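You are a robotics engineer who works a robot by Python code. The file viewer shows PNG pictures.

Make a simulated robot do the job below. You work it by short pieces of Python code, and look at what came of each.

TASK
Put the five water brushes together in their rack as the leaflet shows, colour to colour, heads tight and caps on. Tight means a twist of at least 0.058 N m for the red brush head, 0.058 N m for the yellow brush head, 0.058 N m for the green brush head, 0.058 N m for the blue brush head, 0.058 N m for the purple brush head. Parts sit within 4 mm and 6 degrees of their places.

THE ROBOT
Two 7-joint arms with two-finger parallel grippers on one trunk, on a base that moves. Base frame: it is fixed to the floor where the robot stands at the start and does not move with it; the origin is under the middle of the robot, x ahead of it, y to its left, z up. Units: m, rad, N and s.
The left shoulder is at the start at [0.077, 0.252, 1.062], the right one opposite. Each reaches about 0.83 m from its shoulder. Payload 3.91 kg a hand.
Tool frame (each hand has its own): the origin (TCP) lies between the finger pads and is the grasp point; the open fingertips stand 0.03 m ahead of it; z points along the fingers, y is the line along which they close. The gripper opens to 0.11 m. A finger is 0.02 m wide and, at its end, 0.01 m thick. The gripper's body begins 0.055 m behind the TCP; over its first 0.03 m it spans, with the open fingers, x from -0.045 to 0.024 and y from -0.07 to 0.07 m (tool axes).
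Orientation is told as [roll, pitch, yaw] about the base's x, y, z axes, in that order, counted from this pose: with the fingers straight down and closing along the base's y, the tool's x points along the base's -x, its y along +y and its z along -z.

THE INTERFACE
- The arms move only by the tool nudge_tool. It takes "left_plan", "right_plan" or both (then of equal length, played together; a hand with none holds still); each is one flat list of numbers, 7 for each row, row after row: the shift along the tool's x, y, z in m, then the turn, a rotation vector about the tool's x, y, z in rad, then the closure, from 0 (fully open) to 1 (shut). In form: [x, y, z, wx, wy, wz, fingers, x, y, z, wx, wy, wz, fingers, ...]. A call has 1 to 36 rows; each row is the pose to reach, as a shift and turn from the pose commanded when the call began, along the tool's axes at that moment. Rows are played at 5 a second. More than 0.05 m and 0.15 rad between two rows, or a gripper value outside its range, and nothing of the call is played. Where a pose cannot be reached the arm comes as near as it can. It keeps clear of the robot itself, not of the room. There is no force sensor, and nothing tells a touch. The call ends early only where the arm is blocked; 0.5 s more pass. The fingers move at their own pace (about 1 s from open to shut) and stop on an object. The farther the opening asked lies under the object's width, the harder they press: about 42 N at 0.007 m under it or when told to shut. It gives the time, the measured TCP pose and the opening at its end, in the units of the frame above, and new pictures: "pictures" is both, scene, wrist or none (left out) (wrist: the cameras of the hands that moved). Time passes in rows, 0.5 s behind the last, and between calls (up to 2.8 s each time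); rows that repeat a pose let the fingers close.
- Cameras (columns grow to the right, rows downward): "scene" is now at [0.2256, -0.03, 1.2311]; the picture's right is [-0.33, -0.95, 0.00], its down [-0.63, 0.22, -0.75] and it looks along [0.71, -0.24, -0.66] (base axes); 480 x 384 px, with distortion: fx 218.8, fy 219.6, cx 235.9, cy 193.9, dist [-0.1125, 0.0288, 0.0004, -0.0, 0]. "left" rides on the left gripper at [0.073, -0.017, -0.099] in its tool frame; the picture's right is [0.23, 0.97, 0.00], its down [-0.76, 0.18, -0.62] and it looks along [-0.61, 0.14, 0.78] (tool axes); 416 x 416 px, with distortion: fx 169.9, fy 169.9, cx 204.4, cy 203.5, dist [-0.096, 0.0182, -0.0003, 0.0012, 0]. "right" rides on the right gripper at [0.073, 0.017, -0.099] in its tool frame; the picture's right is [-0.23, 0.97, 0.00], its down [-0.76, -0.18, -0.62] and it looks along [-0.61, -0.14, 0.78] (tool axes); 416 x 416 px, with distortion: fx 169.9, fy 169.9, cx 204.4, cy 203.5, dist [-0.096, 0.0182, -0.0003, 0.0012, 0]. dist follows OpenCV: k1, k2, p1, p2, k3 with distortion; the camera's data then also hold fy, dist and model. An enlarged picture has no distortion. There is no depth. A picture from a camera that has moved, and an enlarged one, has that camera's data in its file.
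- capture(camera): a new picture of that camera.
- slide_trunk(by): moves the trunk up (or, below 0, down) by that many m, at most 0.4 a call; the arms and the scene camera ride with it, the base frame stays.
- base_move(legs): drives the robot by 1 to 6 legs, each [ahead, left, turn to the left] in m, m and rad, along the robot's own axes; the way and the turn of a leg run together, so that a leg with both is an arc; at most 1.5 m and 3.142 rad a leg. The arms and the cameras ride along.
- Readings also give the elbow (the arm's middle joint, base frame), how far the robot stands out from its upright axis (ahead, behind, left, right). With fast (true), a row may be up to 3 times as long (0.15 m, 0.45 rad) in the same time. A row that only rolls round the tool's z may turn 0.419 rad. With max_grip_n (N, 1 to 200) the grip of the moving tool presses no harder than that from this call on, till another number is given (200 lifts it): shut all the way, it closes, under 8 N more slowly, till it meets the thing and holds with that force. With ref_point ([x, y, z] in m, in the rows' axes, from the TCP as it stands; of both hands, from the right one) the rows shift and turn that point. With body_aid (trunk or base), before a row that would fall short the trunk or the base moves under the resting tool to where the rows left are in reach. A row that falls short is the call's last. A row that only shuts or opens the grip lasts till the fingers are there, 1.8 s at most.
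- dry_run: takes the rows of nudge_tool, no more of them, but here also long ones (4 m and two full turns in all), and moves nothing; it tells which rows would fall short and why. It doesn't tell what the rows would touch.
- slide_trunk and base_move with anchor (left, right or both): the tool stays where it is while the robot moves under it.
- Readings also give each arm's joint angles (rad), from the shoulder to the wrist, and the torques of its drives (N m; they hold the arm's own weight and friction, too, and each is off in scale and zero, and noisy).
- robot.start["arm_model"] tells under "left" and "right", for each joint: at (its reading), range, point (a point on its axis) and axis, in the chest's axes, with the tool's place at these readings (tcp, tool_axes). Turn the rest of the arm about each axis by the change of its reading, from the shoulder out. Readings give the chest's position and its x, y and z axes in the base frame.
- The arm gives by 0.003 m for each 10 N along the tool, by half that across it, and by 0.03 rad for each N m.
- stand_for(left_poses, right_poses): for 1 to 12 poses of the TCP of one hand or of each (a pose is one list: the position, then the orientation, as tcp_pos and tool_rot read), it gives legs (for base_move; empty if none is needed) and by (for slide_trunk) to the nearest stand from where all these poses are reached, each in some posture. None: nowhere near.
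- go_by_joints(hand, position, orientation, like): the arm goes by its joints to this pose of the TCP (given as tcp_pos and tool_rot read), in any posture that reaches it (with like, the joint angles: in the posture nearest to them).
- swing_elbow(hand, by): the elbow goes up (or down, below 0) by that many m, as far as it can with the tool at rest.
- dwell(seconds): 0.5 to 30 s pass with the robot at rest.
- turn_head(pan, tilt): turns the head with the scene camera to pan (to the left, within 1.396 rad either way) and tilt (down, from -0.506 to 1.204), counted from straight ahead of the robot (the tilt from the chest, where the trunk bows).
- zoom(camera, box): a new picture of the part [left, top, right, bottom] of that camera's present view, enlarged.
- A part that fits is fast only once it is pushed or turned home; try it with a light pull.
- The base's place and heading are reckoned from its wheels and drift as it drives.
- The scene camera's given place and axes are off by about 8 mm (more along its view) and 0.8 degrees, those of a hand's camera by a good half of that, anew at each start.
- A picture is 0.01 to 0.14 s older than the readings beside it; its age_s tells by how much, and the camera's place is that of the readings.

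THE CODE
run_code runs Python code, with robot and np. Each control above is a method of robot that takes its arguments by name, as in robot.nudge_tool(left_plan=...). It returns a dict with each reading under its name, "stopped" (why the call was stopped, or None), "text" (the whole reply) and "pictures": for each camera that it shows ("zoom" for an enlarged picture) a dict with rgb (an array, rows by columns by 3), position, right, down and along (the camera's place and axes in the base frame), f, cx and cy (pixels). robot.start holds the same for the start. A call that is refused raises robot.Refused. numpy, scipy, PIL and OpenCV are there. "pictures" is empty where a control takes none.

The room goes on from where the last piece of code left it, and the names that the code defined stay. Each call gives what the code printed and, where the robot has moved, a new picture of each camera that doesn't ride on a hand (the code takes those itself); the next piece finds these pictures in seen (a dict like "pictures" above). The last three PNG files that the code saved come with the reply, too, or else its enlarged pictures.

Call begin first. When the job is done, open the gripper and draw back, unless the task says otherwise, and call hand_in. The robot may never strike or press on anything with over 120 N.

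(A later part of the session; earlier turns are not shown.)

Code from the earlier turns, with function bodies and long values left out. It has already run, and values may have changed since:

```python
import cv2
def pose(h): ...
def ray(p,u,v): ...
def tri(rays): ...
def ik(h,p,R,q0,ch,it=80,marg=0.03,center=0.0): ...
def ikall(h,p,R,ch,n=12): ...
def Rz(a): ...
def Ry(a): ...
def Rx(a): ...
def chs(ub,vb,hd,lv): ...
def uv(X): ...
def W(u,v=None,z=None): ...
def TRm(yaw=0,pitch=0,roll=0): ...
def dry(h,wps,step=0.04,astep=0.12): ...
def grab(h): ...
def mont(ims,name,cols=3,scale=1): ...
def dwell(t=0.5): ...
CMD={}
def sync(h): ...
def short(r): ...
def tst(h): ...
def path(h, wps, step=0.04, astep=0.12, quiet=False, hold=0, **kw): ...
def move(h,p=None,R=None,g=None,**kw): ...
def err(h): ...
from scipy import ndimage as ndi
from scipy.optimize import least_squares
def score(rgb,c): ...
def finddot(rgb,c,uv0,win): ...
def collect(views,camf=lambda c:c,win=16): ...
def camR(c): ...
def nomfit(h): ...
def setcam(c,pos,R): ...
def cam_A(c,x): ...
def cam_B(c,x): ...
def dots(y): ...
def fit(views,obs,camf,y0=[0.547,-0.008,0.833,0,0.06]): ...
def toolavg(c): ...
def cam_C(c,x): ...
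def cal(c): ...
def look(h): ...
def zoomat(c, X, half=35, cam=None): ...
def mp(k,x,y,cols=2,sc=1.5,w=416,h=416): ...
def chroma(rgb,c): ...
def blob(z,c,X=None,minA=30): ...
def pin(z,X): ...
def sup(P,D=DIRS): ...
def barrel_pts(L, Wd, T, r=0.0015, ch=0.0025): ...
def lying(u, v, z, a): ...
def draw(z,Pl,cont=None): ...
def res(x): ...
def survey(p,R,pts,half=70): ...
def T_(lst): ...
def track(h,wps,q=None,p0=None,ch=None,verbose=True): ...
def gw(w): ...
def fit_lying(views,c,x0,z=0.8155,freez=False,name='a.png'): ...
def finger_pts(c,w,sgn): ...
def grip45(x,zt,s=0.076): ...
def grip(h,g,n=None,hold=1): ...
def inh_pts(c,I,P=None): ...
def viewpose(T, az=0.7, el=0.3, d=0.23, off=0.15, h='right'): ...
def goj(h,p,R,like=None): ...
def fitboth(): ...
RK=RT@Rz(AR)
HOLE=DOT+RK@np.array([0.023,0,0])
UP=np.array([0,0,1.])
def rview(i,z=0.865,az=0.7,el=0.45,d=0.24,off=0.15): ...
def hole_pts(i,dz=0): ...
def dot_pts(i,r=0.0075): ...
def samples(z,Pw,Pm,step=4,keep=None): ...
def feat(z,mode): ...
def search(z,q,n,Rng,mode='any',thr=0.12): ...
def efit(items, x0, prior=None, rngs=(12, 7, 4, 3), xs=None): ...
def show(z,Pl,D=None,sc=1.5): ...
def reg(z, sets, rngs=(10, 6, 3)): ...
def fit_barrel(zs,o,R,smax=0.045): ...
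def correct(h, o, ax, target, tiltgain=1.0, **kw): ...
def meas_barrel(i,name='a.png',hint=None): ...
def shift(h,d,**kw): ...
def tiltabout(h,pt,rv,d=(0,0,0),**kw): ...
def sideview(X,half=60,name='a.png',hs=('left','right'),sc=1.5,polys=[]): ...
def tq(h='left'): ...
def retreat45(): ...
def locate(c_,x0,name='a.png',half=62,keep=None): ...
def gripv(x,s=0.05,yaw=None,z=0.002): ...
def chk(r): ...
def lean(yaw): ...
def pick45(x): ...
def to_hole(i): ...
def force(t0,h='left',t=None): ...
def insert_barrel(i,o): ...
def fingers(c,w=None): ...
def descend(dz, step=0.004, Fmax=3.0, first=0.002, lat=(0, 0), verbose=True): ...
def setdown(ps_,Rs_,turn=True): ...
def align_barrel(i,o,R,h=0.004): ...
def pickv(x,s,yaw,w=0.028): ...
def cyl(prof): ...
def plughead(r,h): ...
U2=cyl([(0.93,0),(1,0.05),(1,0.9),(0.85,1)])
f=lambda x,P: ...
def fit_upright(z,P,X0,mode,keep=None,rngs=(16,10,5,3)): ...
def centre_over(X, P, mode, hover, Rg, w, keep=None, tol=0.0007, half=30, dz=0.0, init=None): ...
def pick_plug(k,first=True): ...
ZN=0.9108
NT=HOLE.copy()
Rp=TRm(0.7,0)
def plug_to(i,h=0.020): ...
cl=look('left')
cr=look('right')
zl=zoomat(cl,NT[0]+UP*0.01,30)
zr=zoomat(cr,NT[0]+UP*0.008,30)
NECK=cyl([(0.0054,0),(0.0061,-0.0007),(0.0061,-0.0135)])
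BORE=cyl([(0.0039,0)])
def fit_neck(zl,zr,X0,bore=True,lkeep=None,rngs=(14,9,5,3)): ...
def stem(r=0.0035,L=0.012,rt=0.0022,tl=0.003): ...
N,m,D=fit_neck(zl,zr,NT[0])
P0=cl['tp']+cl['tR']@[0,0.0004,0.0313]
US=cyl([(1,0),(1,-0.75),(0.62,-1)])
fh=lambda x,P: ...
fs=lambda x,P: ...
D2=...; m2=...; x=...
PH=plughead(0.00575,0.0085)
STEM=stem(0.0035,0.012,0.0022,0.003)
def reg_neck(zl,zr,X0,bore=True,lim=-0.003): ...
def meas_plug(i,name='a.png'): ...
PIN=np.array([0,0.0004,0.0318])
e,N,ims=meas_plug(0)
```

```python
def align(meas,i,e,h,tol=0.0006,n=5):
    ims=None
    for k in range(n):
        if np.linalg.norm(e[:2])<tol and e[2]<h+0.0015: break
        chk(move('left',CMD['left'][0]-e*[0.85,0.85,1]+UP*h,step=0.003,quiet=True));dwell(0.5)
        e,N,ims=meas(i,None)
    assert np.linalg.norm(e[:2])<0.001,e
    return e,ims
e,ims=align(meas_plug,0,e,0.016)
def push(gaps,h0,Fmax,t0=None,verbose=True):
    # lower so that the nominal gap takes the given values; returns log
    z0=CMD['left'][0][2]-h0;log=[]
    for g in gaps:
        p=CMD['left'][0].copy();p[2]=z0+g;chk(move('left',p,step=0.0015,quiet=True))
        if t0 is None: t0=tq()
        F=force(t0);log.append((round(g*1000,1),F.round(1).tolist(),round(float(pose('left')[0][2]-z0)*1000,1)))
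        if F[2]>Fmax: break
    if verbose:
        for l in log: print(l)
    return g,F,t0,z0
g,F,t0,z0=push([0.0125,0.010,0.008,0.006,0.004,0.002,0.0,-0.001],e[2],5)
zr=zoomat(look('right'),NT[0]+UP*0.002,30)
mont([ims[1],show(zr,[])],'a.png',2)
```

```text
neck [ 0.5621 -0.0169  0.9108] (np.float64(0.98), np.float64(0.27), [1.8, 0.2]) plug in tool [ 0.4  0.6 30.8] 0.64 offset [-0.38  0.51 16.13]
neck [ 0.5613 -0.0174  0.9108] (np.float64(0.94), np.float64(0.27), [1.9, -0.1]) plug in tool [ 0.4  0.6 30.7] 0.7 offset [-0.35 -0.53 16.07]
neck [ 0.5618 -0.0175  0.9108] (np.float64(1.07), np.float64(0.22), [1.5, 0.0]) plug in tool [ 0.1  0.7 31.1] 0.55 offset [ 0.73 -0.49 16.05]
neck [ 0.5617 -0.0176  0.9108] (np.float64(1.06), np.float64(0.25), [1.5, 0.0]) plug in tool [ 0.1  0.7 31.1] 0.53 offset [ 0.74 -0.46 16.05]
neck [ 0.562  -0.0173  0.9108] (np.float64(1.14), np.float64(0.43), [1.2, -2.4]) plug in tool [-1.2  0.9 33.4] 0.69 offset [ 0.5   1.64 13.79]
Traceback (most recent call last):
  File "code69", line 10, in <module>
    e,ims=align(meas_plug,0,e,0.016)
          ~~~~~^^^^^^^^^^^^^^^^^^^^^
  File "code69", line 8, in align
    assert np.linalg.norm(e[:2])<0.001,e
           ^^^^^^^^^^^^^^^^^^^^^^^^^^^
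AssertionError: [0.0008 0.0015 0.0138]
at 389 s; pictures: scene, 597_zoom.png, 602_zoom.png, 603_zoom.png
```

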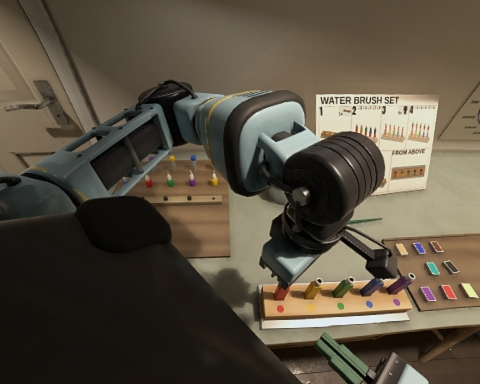

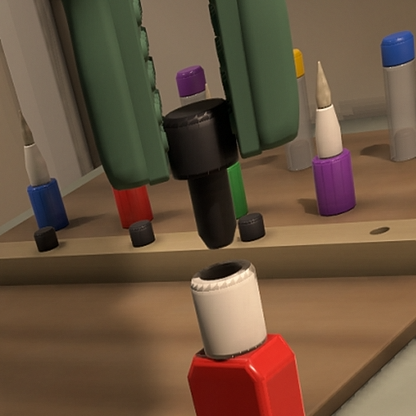

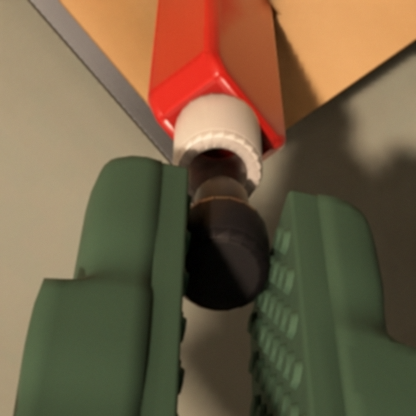

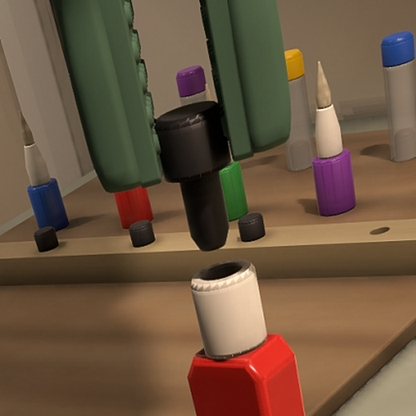

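```python
def coarse(items,Rg=16):
    # brute-force image shift for shapes in one view: items (z,Pw,Pm,mode,keep,f)
    best=None;z=items[0][0];sc=np.zeros((2*Rg+1,2*Rg+1))
    dx,dy=np.meshgrid(np.arange(-Rg,Rg+1),np.arange(-Rg,Rg+1))
    for z,Pm,X,mode,keep in items:
        Xm,n=samples(z,Pm+X,Pm,3,keep);q=pin(z,Xm+X);F=feat(z,mode)
        gx=cv2.Sobel(F,cv2.CV_32F,1,0,ksize=3).reshape(F.shape)/8;gy=cv2.Sobel(F,cv2.CV_32F,0,1,ksize=3).reshape(F.shape)/8
        xi=np.clip(np.round(q[:,0,None,None]+dx).astype(int),0,F.shape[1]-1);yi=np.clip(np.round(q[:,1,None,None]+dy).astype(int),0,F.shape[0]-1)
        g=gx[yi,xi]*n[:,0,None,None,None]+gy[yi,xi]*n[:,1,None,None,None]
        g=np.linalg.norm(g,axis=-1) if mode=='any' else np.maximum(-g[...,0],0)
        sc+=np.sqrt(np.minimum(g,2.5)).sum(0)
    sc=ndi.gaussian_filter(sc,0.8)*(1-0.08*(dx**2+dy**2)/Rg**2);k=np.unravel_index(sc.argmax(),sc.shape)
    dep=(X-z['position'])@z['along'];return (dx[k]*z['right']+dy[k]*z['down'])*dep/z['f']
def toz(z,X,d):
    # slide X+d along the camera's ray back to X's height
    Y=X+d;r=Y-z['position'];return z['position']+r*(X[2]-z['position'][2])/r[2]
def reg_neck(zl,zr,X0,bore=True,lim=-0.003):
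    toward=zl['position']-X0;toward[2]=0;toward/=np.linalg.norm(toward)
    k1=lambda X,n:(X@toward>lim);k2=lambda X,n:(X@toward>-0.001)
    X1=toz(zl,X0,coarse([(zl,NECK,X0,'bright',k1)]+([(zl,BORE,X0,'dark',k2)] if bore else []),20))
    f=lambda x,P:P+X1+W(x[0],x[1],0)
    it=[(zl,NECK,f,'bright',k1)]+([(zl,BORE,f,'dark',k2)] if bore else [])
    x,m,D=efit(it,[0,0],rngs=(4,3),prior=lambda x:x/0.003);N=X1+W(x[0],x[1],0)
    d0=coarse([(zr,NECK,N,'bright',None)],20)
    g=lambda x,P:P+N+d0+x[0]*zr['right']+x[1]*zr['down']
    x,m2,D2=efit([(zr,NECK,g,'bright',None)],[0,0],rngs=(4,3),prior=lambda x:x/0.003)
    sh=d0+x[0]*zr['right']+x[1]*zr['down'];zr['position']=zr['position']-sh
    return N,(round(float(m),2),round(float(m2),2),(np.array([sh@zr['right'],sh@zr['down']])*1000).round(1).tolist()),D+D2,sh
def align(meas,i,e,h,tol=0.0008,n=4):
    ims=None
    for k in range(n):
        if np.linalg.norm(e[:2])<tol and e[2]<h+0.002 and k>0: break
        t=CMD['left'][0]-e*[0.9,0.9,1]+UP*h
        chk(path('left',[(t+UP*0.008,None),(t+UP*0.008,None),(t,None)],step=0.003,quiet=True));dwell(0.5)
        e,N,ims=meas(i,None)
    assert np.linalg.norm(e[:2])<0.0011,e
    return e,ims
PIN=np.array([0,0.0007,0.0313])
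e,N,ims=meas_plug(0,None)
e,ims2=align(meas_plug,0,e,0.016)
mont(ims+ims2,'a.png',2,0.8)
```

```text
neck [ 0.562  -0.0173  0.9108] (1.02, 0.28, [1.5, -0.7]) plug in tool [-0.3  0.7 32. ] 0.59 offset [ 0.02  0.94 15.25]
neck [ 0.5627 -0.0175  0.9108] (1.08, 0.35, [1.0, -0.5]) plug in tool [-0.9  1.  32.9] 0.76 offset [-0.1  -0.35 15.29]
at 391 s; pictures: scene, a.png
```

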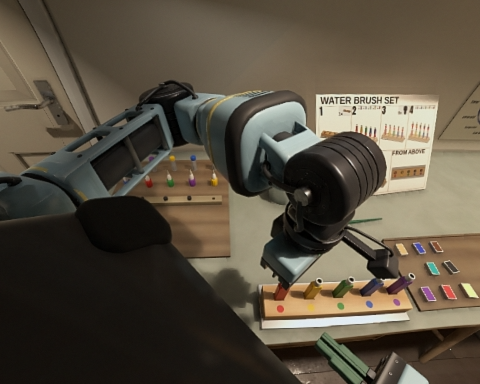

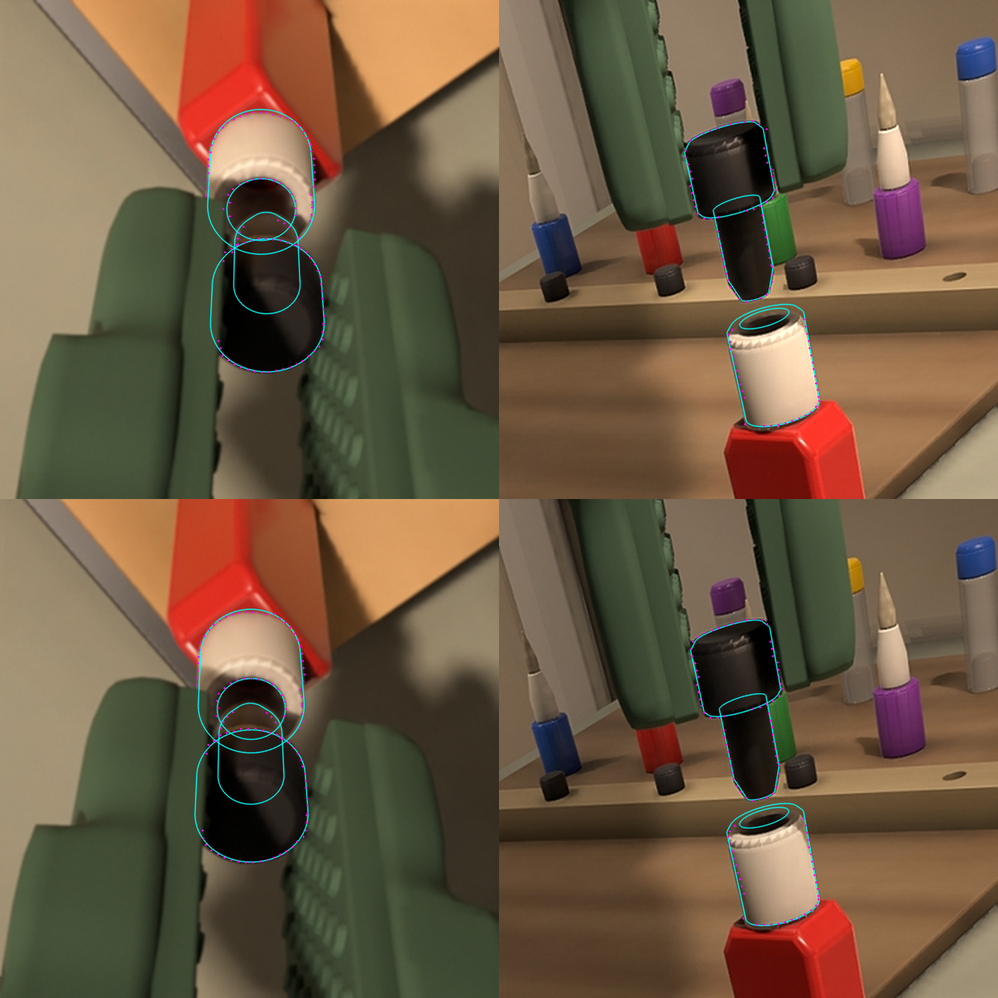

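```python
NECK=cyl([(0.0054,0),(0.0061,-0.0007),(0.0061,-0.0128)])
def push(gaps,h0,Fmax,t0=None,verbose=True,z0=None):
    z0=CMD['left'][0][2]-h0 if z0 is None else z0;log=[]
    for g in gaps:
        p=CMD['left'][0].copy();p[2]=z0+g;chk(move('left',p,step=0.0015,quiet=True))
        if t0 is None: t0=tq()
        F=force(t0);log.append((round(g*1000,1),F.round(1).tolist(),round(float(pose('left')[0][2]-z0)*1000,1)))
        if F[2]>Fmax: break
    if verbose:
        for l in log: print(l)
    return g,F,t0,z0
g,F,t0,z0=push([0.0125,0.010,0.008,0.006,0.004,0.002,0.0,-0.001],e[2]+0.0005,5)
cr=look('right');zr=zoomat(cr,NT[0]+UP*0.002,30);zl=zoomat(look('left'),NT[0],30)
mont([show(zl,[]),show(zr,[])],'a.png',2)
```

```text
(12.5, [0.0, 0.0, 0.0], 14.1)
(10.0, [0.1, 0.0, -0.2], 10.6)
(8.0, [-0.5, -0.7, -2.2], 9.2)
(6.0, [-0.7, 0.3, -1.3], 6.9)
(4.0, [0.3, 0.7, -0.1], 6.1)
(2.0, [0.2, 0.5, 0.2], 3.4)
(0.0, [-0.2, 0.0, -0.9], 2.3)
(-1.0, [-0.7, -0.5, -1.4], 0.8)
at 397 s; pictures: scene, a.png
```

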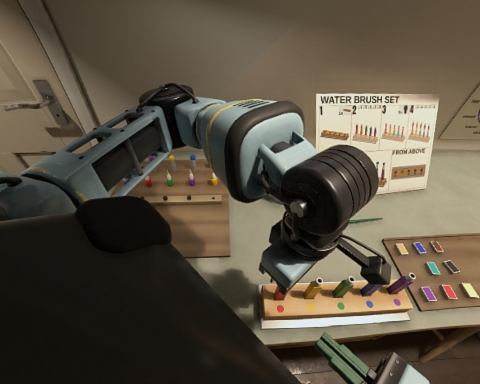

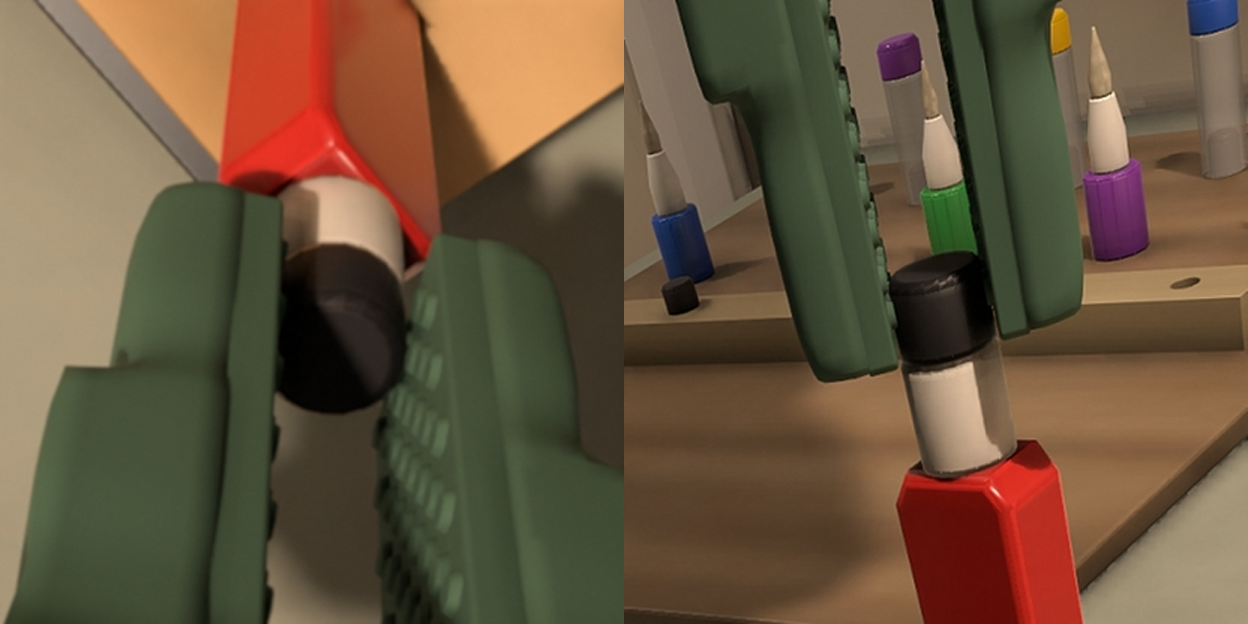

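```python
g,F,t0,z0=push([-0.002,-0.003,-0.004,-0.005,-0.006],0,10,t0,z0=z0)
za=zoomat(look('right'),NT[0]-UP*0.002,30)
g,F,t0,z0=push([-0.001,0.002,0.004],0,99,t0,z0=z0)
zb=zoomat(look('right'),NT[0]-UP*0.002,30)
mont([show(za,[]),show(zb,[])],'a.png',2)
```

```text
(-2.0, [0.6, 0.4, 1.9], 0.7)
(-3.0, [0.5, -0.1, 4.1], 0.8)
(-4.0, [0.9, 0.7, 9.6], 0.7)
(-5.0, [0.5, 0.2, 6.0], 0.7)
(-6.0, [0.2, 0.9, 13.2], 0.0)
(-1.0, [0.6, -0.5, -2.3], 0.2)
(2.0, [0.0, -0.5, -1.4], 2.8)
(4.0, [-0.2, -0.4, -2.5], 6.1)
at 401 s; pictures: scene, a.png
```

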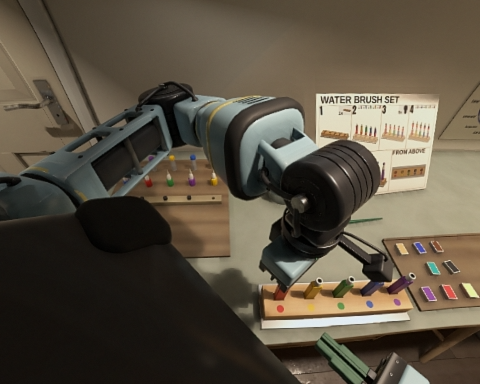

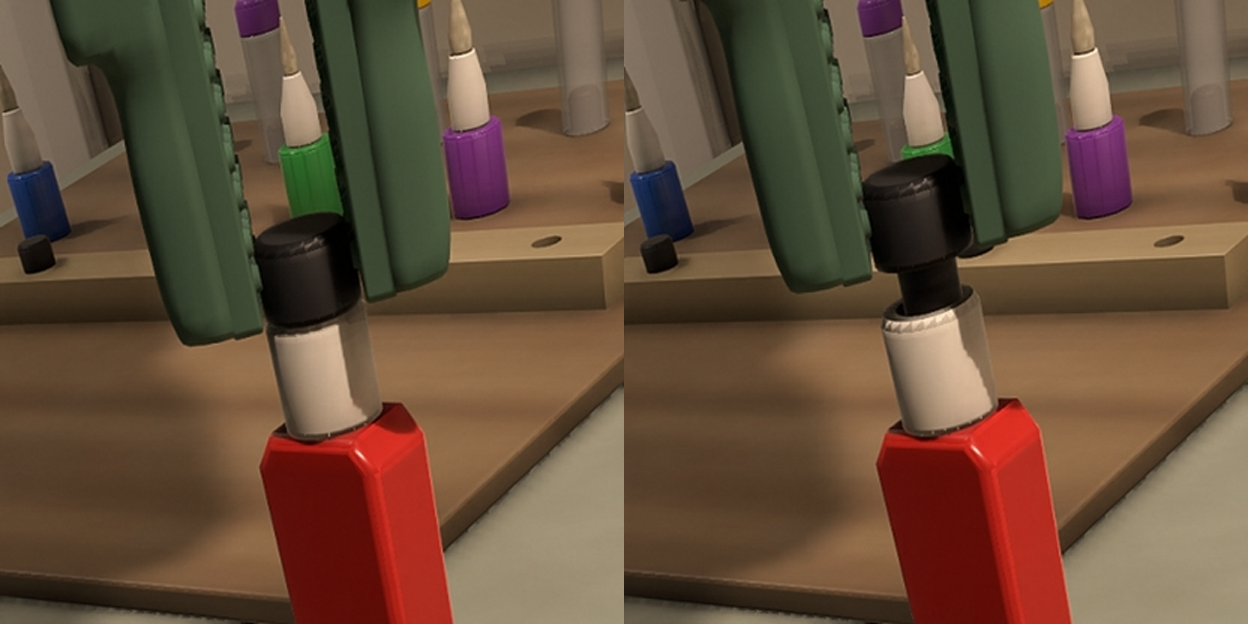

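```python
grip('left',1.0,35)
g,F,t0,z0=push([0.0,-0.003,-0.005,-0.007,-0.008,-0.009,-0.010,-0.011],0,23,t0,z0=z0)
dwell(0.5)
za=zoomat(look('right'),NT[0]-UP*0.002,30)
g,F,t0,z0=push([-0.001,0.002],0,99,t0,z0=z0)
zb=zoomat(look('right'),NT[0]-UP*0.002,30)
mont([show(za,[]),show(zb,[])],'a.png',2)
```

```text
width 0.0105
(0.0, [0.1, -0.1, -0.2], 1.3)
(-3.0, [0.1, 0.3, 4.8], 0.2)
(-5.0, [-0.3, -0.4, 8.8], 0.0)
(-7.0, [0.7, 1.9, 16.2], -0.1)
(-8.0, [0.6, 0.2, 18.2], -0.1)
(-9.0, [0.5, -0.2, 17.3], -0.1)
(-10.0, [0.8, 1.4, 19.9], -0.6)
(-11.0, [0.3, 0.1, 22.1], -1.0)
(-1.0, [0.1, -0.3, -2.2], 0.6)
(2.0, [-0.1, -0.3, -2.0], 2.2)
at 409 s; pictures: scene, a.png
```

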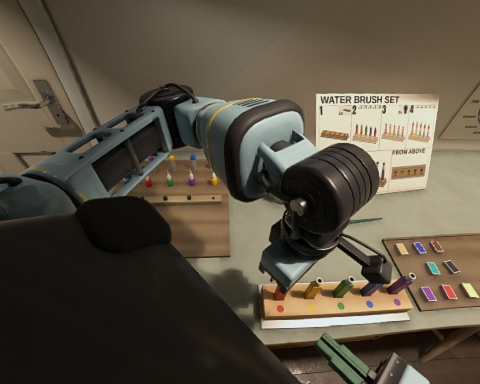

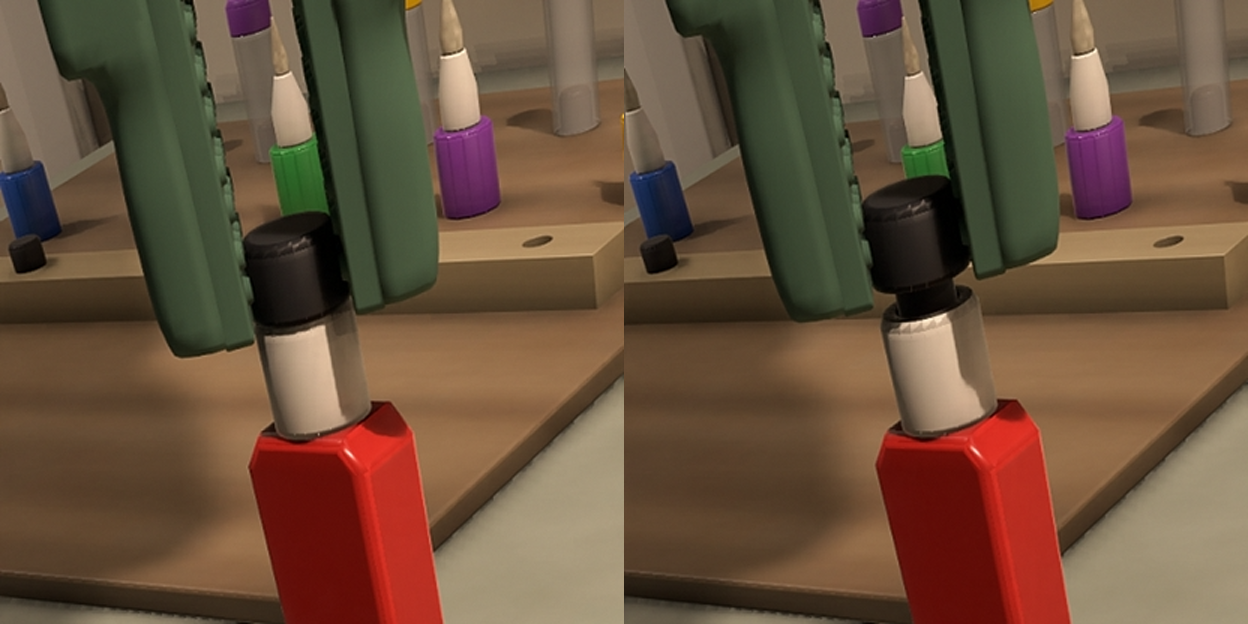

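```python
g,F,t0,z0=push([0.0,-0.002],0,5,t0,z0=z0)
def release_up(w,dz=0.05):
    grip('left',gw(w));chk(shift('left',[0,0,dz],step=0.012,quiet=True))
release_up(0.022)
z_done=zoomat(look('right'),NT[0]-UP*0.002,30)
def to_tray(v=0.15):
    chk(path('left',[(W(0.68,0.02,1.01),TRm(1.0,0)),(W(0.80,v,0.96),TRm(1.57,0))],quiet=True))
def do_plug(k,i):
    to_tray(0.13+0.05*k)
    im,z,c=pick_plug(k)
    plug_to(i)
    e,N,ims=meas_plug(i,None)
    e,ims=align(meas_plug,i,e,0.016)
    return e,[im]+ims
e,ims=do_plug(1,1)
mont([show(z_done,[])]+ims,'a.png',2,0.8)
```

```text
(0.0, [0.3, 0.1, -0.1], 1.7)
(-2.0, [0.6, 0.1, 1.7], -1.5)
width 0.0215
part [0.8381 0.1982 0.8225] in tool [-0.4  0.2 47.8] 0.48
[(np.float64(13.6), [0.9, 0.5, -1.0]), (np.float64(16.6), [-0.0, 0.3, 0.1])]
left uvz [0.8385 0.1996 0.854 ] rpy [ 0.004 -0.007  1.565] w 0.0215 q [1.721, 1.508, -1.401, 2.053, -1.677, 1.419, -0.227] 
width 0.0109
pull [ 1.7095 -1.0373 -2.121 ]
pull [ 0.9399 -0.9393 -1.3586]
left uvz [ 0.562  -0.0764  0.9627] rpy [0.004 0.005 0.698] w 0.0109 q [2.087, 0.442, -1.438, 2.059, -1.496, 1.684, -0.021] 
neck [ 0.5631 -0.0779  0.9108] (0.78, 0.48, [1.5, 0.4]) plug in tool [ 0.3  0.7 31.5] 0.36 offset [-1.42  1.52 20.24]
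neck [ 0.564  -0.0775  0.9108] (0.62, 0.35, [1.2, 0.7]) plug in tool [ 0.2  0.8 31.5] 0.53 offset [ 0.44 -0.59 16.64]
at 430 s; pictures: scene, a.png
```

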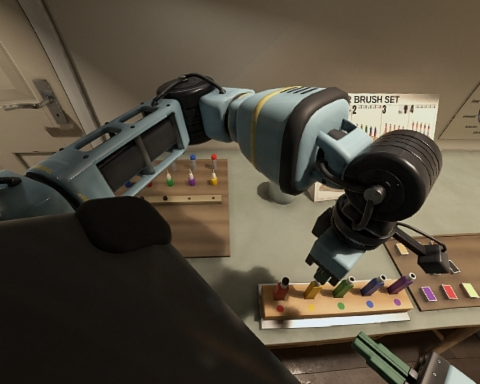

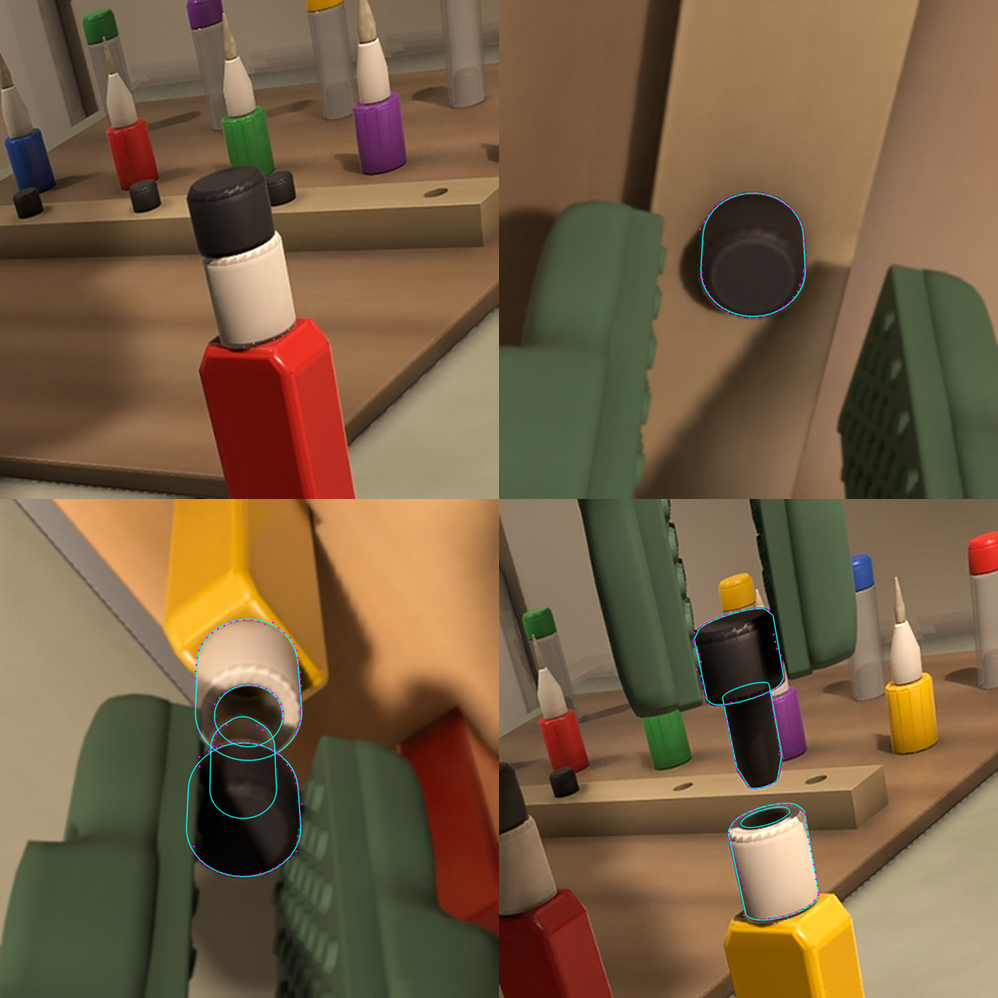

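```python
def seat_plug(i,e):
    g,F,t0,z0=push([0.0125,0.009,0.006,0.003,0.0,-0.0015,-0.003,-0.004],e[2],4.5,verbose=False);print('stop at',g,F)
    assert g<=0.0,'early contact'
    release_up(0.022)
    return show(zoomat(look('right'),NT[i]-UP*0.002,30),[])
d1=seat_plug(1,e)
e,ims=do_plug(2,2)
mont([d1]+ims,'a.png',2,0.7)
```

```text
stop at -0.0015 [0.4579 0.6529 7.1308]
width 0.0219
part [0.8355 0.265  0.8225] in tool [ 0.6  0.  48.1] 0.41
[(np.float64(13.9), [0.8, 0.3, 1.5]), (np.float64(16.9), [-0.2, -0.9, 1.3])]
left uvz [0.8354 0.2654 0.8546] rpy [ 0.005 -0.003  1.567] w 0.0219 q [1.808, 1.71, -1.522, 2.107, -1.649, 1.363, -0.37] 
width 0.0108
pull [ 0.8342 -1.1271  0.4069]
pull [-0.5627 -0.1583  1.1475]
left uvz [ 0.5634 -0.1377  0.9635] rpy [0.001 0.001 0.703] w 0.0108 q [2.08, 0.298, -1.449, 1.819, -1.534, 1.689, -0.117] 
neck [ 0.5641 -0.1368  0.9108] (0.62, 0.37, [1.4, -0.3]) plug in tool [-1.   0.7 33.4] 0.36 offset [-0.71 -0.15 18.93]
neck [ 0.5637 -0.1369  0.9108] (0.62, 0.44, [1.5, -0.7]) plug in tool [-0.6  0.6 32.8] 0.38 offset [ 0.18  0.68 15.72]
at 456 s; pictures: scene, a.png
```

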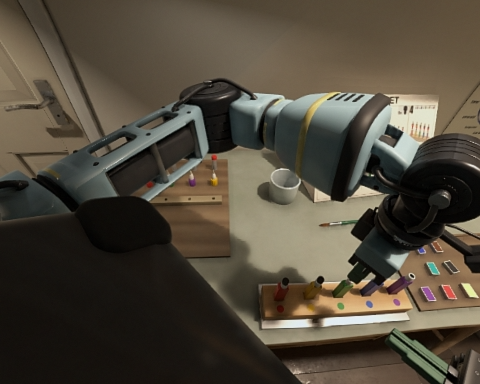

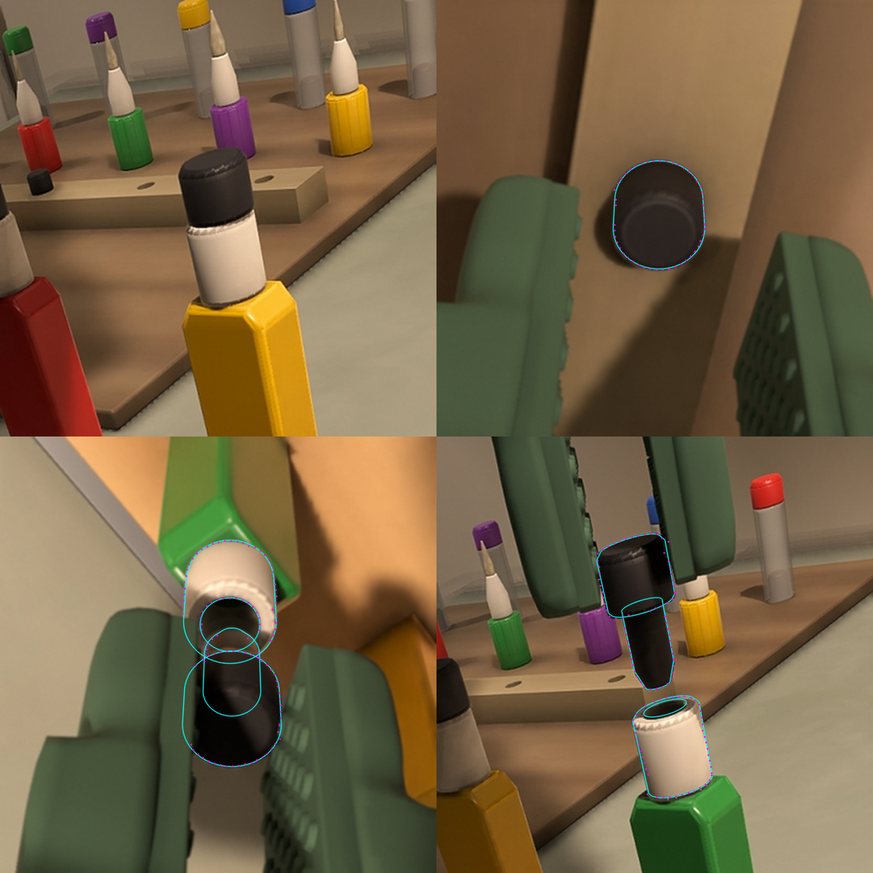

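```python
d1=seat_plug(2,e)
e,ims=do_plug(3,3)
mont([d1]+ims,'a.png',2,0.7)
```

```text
stop at -0.0015 [0.5424 1.1855 5.0228]
width 0.0217
part [0.8324 0.333  0.8225] in tool [ 0.6  0.4 47.3] 0.5
[(np.float64(13.1), [-0.6, 0.3, 1.4]), (np.float64(16.1), [-0.5, 0.0, 1.7])]
left uvz [0.8319 0.3331 0.8557] rpy [ 0.002 -0.002  1.566] w 0.0217 q [1.904, 1.887, -1.663, 2.107, -1.656, 1.328, -0.548] 
width 0.0109
pull [ 0.7241 -1.0621 -0.0639]
pull [-1.4324  1.0594  4.3337]
left uvz [ 0.5632 -0.1961  0.9618] rpy [0.004 0.001 0.696] w 0.0108 q [2.053, 0.154, -1.459, 1.55, -1.581, 1.681, -0.25] 
neck [ 0.565  -0.1973  0.9108] (0.67, 0.42, [1.6, -1.3]) plug in tool [-0.7  0.8 32.6] 0.61 offset [-1.32  1.73 18.11]
neck [ 0.5652 -0.1974  0.9108] (0.8, 0.45, [1.6, -1.4]) plug in tool [-1.1  1.  33.4] 0.85 offset [-0.3  -0.46 17.89]
at 482 s; pictures: scene, a.png
```

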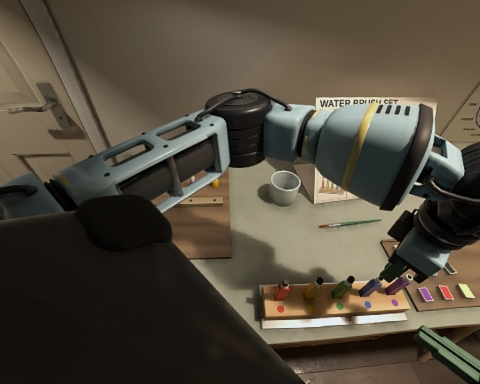

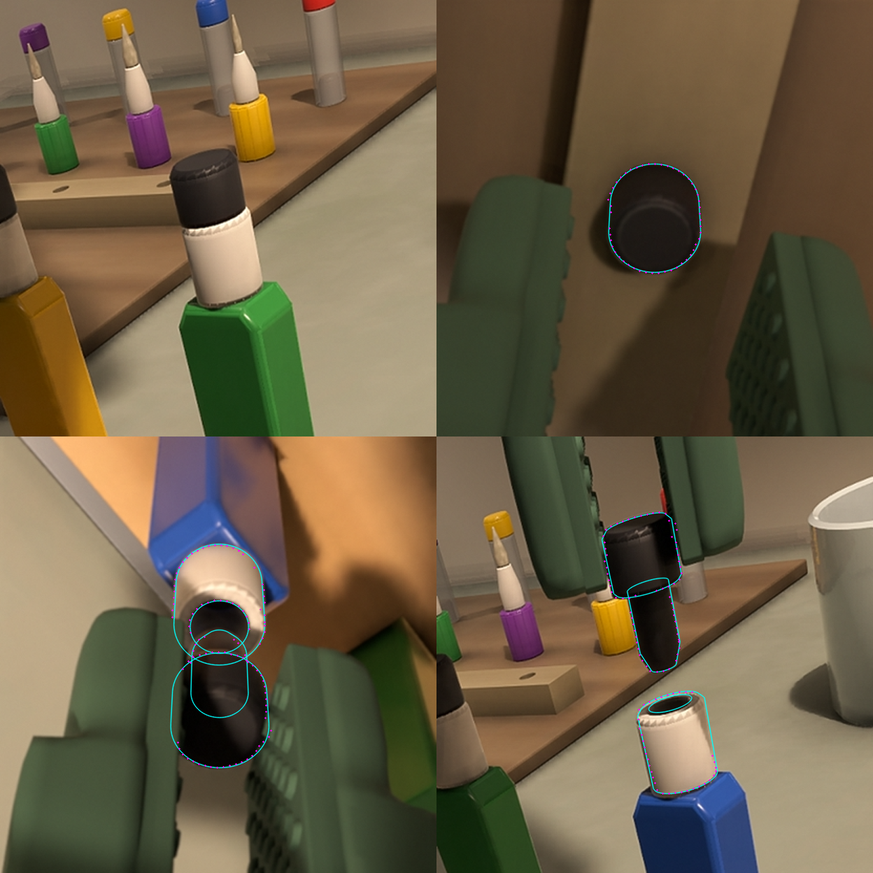

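```python
d1=seat_plug(3,e)
e,ims=do_plug(4,4)
mont([d1]+ims,'a.png',2,0.7)
```

```text
stop at -0.0015 [0.6571 0.6009 4.5357]
width 0.0216
part [0.8296 0.4013 0.8225] in tool [ 1.6  0.2 47.8] 0.48
part [0.8291 0.402  0.8225] in tool [-1.4  0.5 49.6] 0.55
part [0.8298 0.4016 0.8225] in tool [ 0.9  0.3 47.9] 0.55
part [0.8298 0.4015 0.8225] in tool [ 0.9  0.3 47.9] 0.52
[(np.float64(13.7), [0.4, 0.3, 1.4]), (np.float64(16.7), [-0.6, 0.4, 0.1])]
left uvz [0.8298 0.3996 0.8555] rpy [ 0.004 -0.006  1.569] w 0.0216 q [1.874, 2.039, -1.677, 2.066, -1.63, 1.283, -0.74] 
width 0.0107
pull [0.2787 0.2338 0.505 ]
pull [-0.3618  0.1093  1.5536]
left uvz [ 0.5651 -0.2562  0.9624] rpy [0.006 0.001 0.697] w 0.0107 q [2.086, -0.019, -1.463, 1.223, -1.59, 1.677, -0.401] 
neck [ 0.5657 -0.2561  0.9108] (0.63, 0.42, [1.7, -0.1]) plug in tool [-2.2  0.7 32.5] 0.63 offset [ 0.31  1.93 19.25]
neck [ 0.5658 -0.2562  0.9108] (0.82, 0.48, [1.8, -0.1]) plug in tool [-2.5  0.9 32.9] 0.71 offset [ 0.07 -0.15 15.75]
at 513 s; pictures: scene, a.png
```

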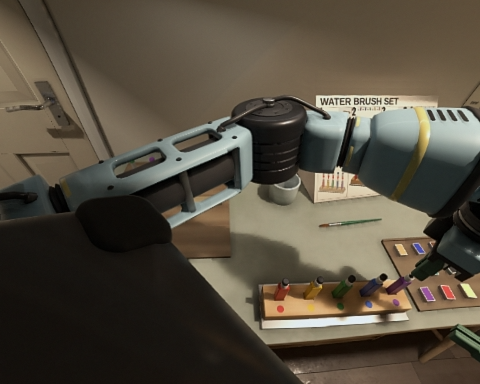

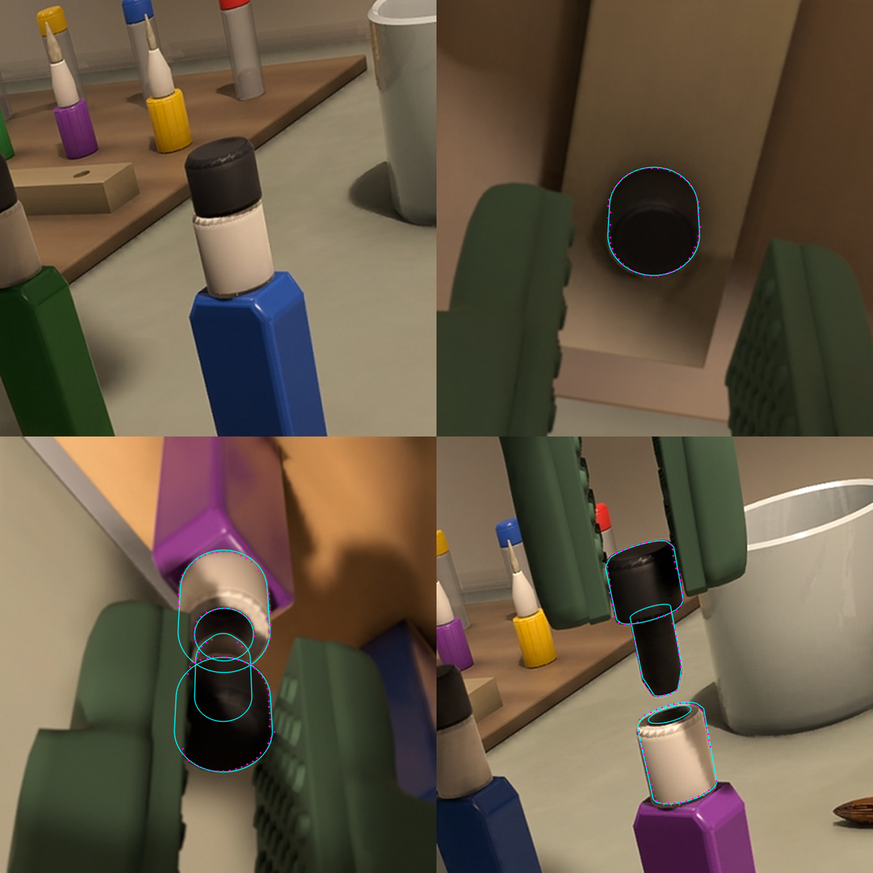

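```python
d1=seat_plug(4,e)
HD={c_:W(0.9145-0.0029*k,0.1325+0.068*k,0.8085) for k,c_ in enumerate(['yellow','purple','green','red','blue'])}
CP={c_:W(0.9913-0.00275*k,0.1357+0.0683*k,0.8085) for k,c_ in enumerate(['red','blue','yellow','purple','green'])}
chk(path('left',[(W(0.68,0.02,1.01),TRm(1.0,0)),(W(0.80,0.12,0.95),TRm(0.3,0)),(W(0.845,0.11,0.885),TRm(0.3,-0.62))]));dwell(0.5)
c=look('left');zh1=zoomat(c,HD['yellow']+UP*0.03,42);zc1=zoomat(c,CP['red']+UP*0.028,34)
chk(path('left',[(W(0.85,0.11,0.95),TRm(0.3,-0.2)),(W(0.915,0.11,0.925),TRm(1.57,0))]));dwell(0.5)
c=look('left');zh2=zoomat(c,HD['yellow']+UP*0.03,42);zc2=zoomat(c,CP['red']+UP*0.028,34)
cr=look('right');zh3=zoomat(cr,HD['yellow']+UP*0.03,30);zc3=zoomat(cr,CP['red']+UP*0.028,30)
mont([show(z,[],None,1) for z in(zh1,zh2,zh3,zc1,zc2,zc3)],'a.png',3);mont([d1],'b.png',1,0.6)
```

```text
stop at -0.0015 [ 0.3413 -0.282   5.2712]
width 0.0219
left uvz [0.844  0.1116 0.886 ] rpy [ 0.003 -0.622  0.3  ] w 0.0219 q [1.841, 1.143, -1.562, 2.175, -2.288, 1.799, -1.031] 
left uvz [0.914  0.1099 0.9247] rpy [0.006 0.001 1.568] w 0.0219 q [1.909, 1.19, -1.344, 1.646, -1.62, 1.651, -0.325]
at 528 s; pictures: scene, a.png, b.png
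```

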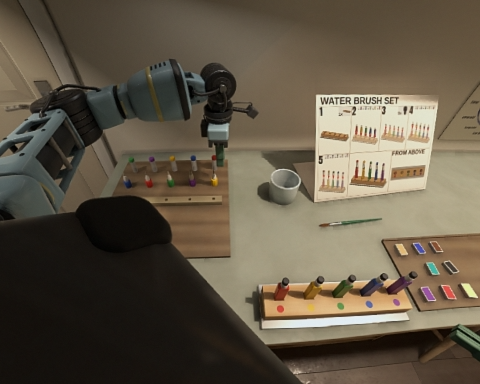

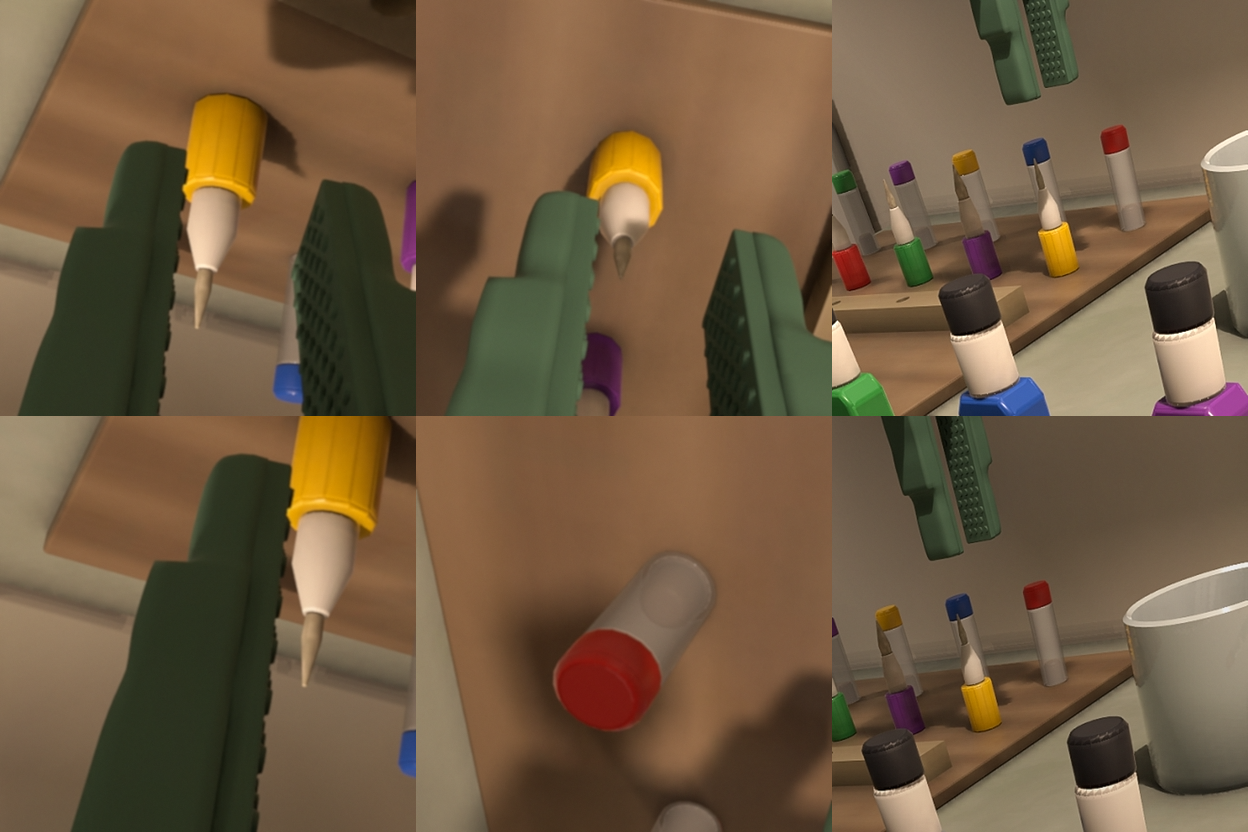

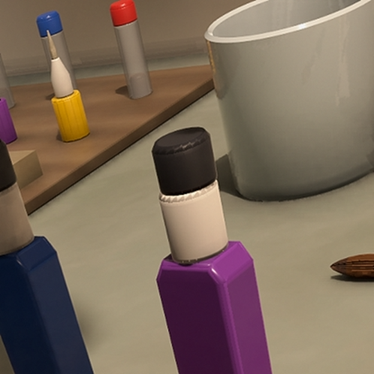

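```python
U3=cyl([(0.95,0),(1,0.03),(1,0.97),(0.93,1)])
X0=HD['yellow']
f=lambda x,P:P*[x[3],x[3],x[4]]+x[:3]
conts=[blob(z,'yellow',X0+UP*0.012) for z in(zh1,zh3)]
s=least_squares(lambda x:np.concatenate([sup(pin(z,f(x,U3)))-sup(c_) for z,c_ in zip((zh1,zh3),conts)]+[(x[2:3]-0.8085)/0.0005]),np.r_[X0,0.0095,0.025],x_scale=1e-3,loss='soft_l1');x=s.x;print(uv(x[:3]),x[3:],np.abs(s.fun).mean())
x,m,D=efit([(z,U3,f,'any',None) for z in(zh1,zh2,zh3)],x,rngs=(5,3));print(uv(x[:3]),x[3:],m)
def onaxis(z,X,u,v): return tri([ray(z,u,v),(X,UP)])[0][2]-X[2]
Xh=x[:3].copy()
print('tip',onaxis(zh1,Xh,197,329),'cone top',onaxis(zh1,Xh,206,264),onaxis(zh3,Xh,1036-832,163),onaxis(zh3,Xh,1045-832,192))
def rad(z,X,h,u,v):
    o,d=ray(z,u,v);return np.linalg.norm(np.cross(X+UP*h-o,d))
print('white r',rad(zh1,Xh,0.027,238,195),rad(zh1,Xh,0.027,190,192))
ims=[show(z,[f(x,U3)],D,1) for z in(zh1,zh2,zh3)]
Xc,e=tri([ray(zc2,603-416,688-416),ray(zc3,1036-832,583-416)]);print('cap top',uv(Xc),e)
Xb_,e=tri([ray(zc2,675-416,592-416),ray(zc3,1054-832,682-416)]);print('cap foot',uv(Xb_),e)
conts=[blob(z,'red',Xc) for z in(zc2,zc3)]
U4=cyl([(1,0),(1,0.85),(0.82,1)])
s=least_squares(lambda x:np.concatenate([sup(pin(z,f(x,U4)))-sup(c_) for z,c_ in zip((zc2,zc3),conts)]),np.r_[Xc-UP*0.01,0.008,0.01],x_scale=1e-3,loss='soft_l1');x=s.x;print(uv(x[:3]),x[3:],np.abs(s.fun).mean())
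mont(ims+[show(z,[f(x,U4),cyl([(0.0075,0),(0.0075,0.8085-x[2])])+x[:3]],None,1) for z in(zc2,zc3)],'a.png',3)
```

```text
[0.921  0.136  0.8069] [0.0097 0.0238] 0.7980108374974106
[0.921  0.1363 0.8065] [0.0096 0.0246] 0.6452620029897164
tip 0.06073406357558997 cone top 0.04359892017660738 0.05723594264807175 0.042570980008469594
white r 0.006050168324400578 0.007422337285015173
cap top [0.9891 0.1326 0.8625] [0.0012160911965573514, 0.0012160911965574115]
cap foot [0.9913 0.1372 0.8089] [0.0009340008107277416, 0.0009340008107276668]
[0.9898 0.1357 0.8516] [0.0081 0.0103] 1.4089139799267887
at 528 s; pictures: a.png
```

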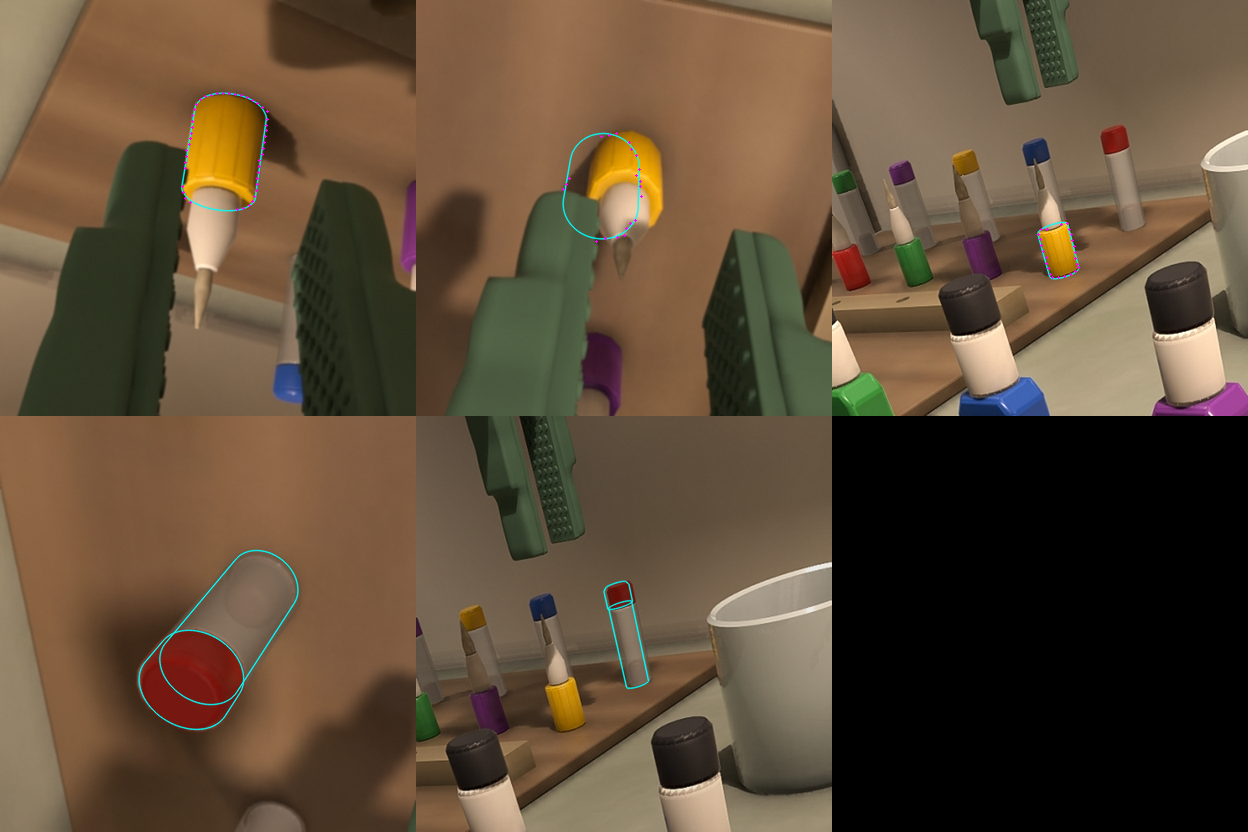

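```python
COLLAR=cyl([(0.009,0),(0.0094,0.0007),(0.0094,0.0238),(0.0088,0.0245)])
ZTR=0.8083
HD={c_:W(0.9175-0.0029*k,0.1340+0.068*k,ZTR) for k,c_ in enumerate(['yellow','purple','green','red','blue'])}
def init_coarse(P,mode,keep=None,Rg=28):
    return lambda z,X: toz(z,X,coarse([(z,P,X,mode,keep)],Rg))
def fit_upright(z,P,X0,mode,keep=None,rngs=(5,3)):
    f=lambda x,Q:Q+X0+W(x[0],x[1],0)
    x,m,D=efit([(z,P,f,mode,keep)],[0,0],rngs=rngs,prior=lambda x:x/0.005);return X0+W(x[0],x[1],0),m,D
def centre_over(X,P,mode,keep=None,tol=0.0008,half=30,dz=0.0,n=3,Rg=28):
    for k in range(n):
        dwell(0.5);c=look('left');z=zoomat(c,X+UP*dz,half)
        X=init_coarse(P,mode,keep,Rg)(z,X);X,m,D=fit_upright(z,P,X,mode,keep)
        t=c['tR'].T@(X-c['tp']);d=X-c['tp'];e=d-UP*d[2]-c['tR']@np.array([0,0.0007,0]);print('part',uv(X),'in tool',(t*1000).round(1),round(m,2))
        if np.linalg.norm(e[:2])<tol or k==n-1: break
        p=CMD['left'][0]+e*[0.9,0.9,0];chk(path('left',[(p+UP*0.006,None),(p+UP*0.006,None),(p,None)],step=0.003,quiet=True))
    return X,-d[2],e,show(z,[P+X],D)
Rg=TRm(1.57,0);X=HD['red']
chk(path('left',[(X+UP*0.125,Rg,gw(0.032)),(X+UP*0.10,Rg)],quiet=True))
X,h,e,im1=centre_over(X,COLLAR,'any',n=1,dz=0.012,half=34)
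chk(path('left',[(CMD['left'][0]+e,None),(CMD['left'][0]+e-UP*0.04,None)],step=0.01,quiet=True))
X,h,e,im2=centre_over(X,COLLAR,'any',dz=0.012,half=34,Rg=14)
mont([im1,im2],'a.png',2)
```

```text
part [0.907  0.3364 0.8083] in tool [  0.6   2.4 101.1] 0.69
part [0.908  0.3366 0.8083] in tool [-0.2 -1.1 62.6] 0.83
part [0.9082 0.3369 0.8083] in tool [ 1.2  0.7 60.9] 1.07
part [0.908  0.337  0.8083] in tool [-0.4 -0.1 62. ] 0.98
at 537 s; pictures: scene, a.png
```

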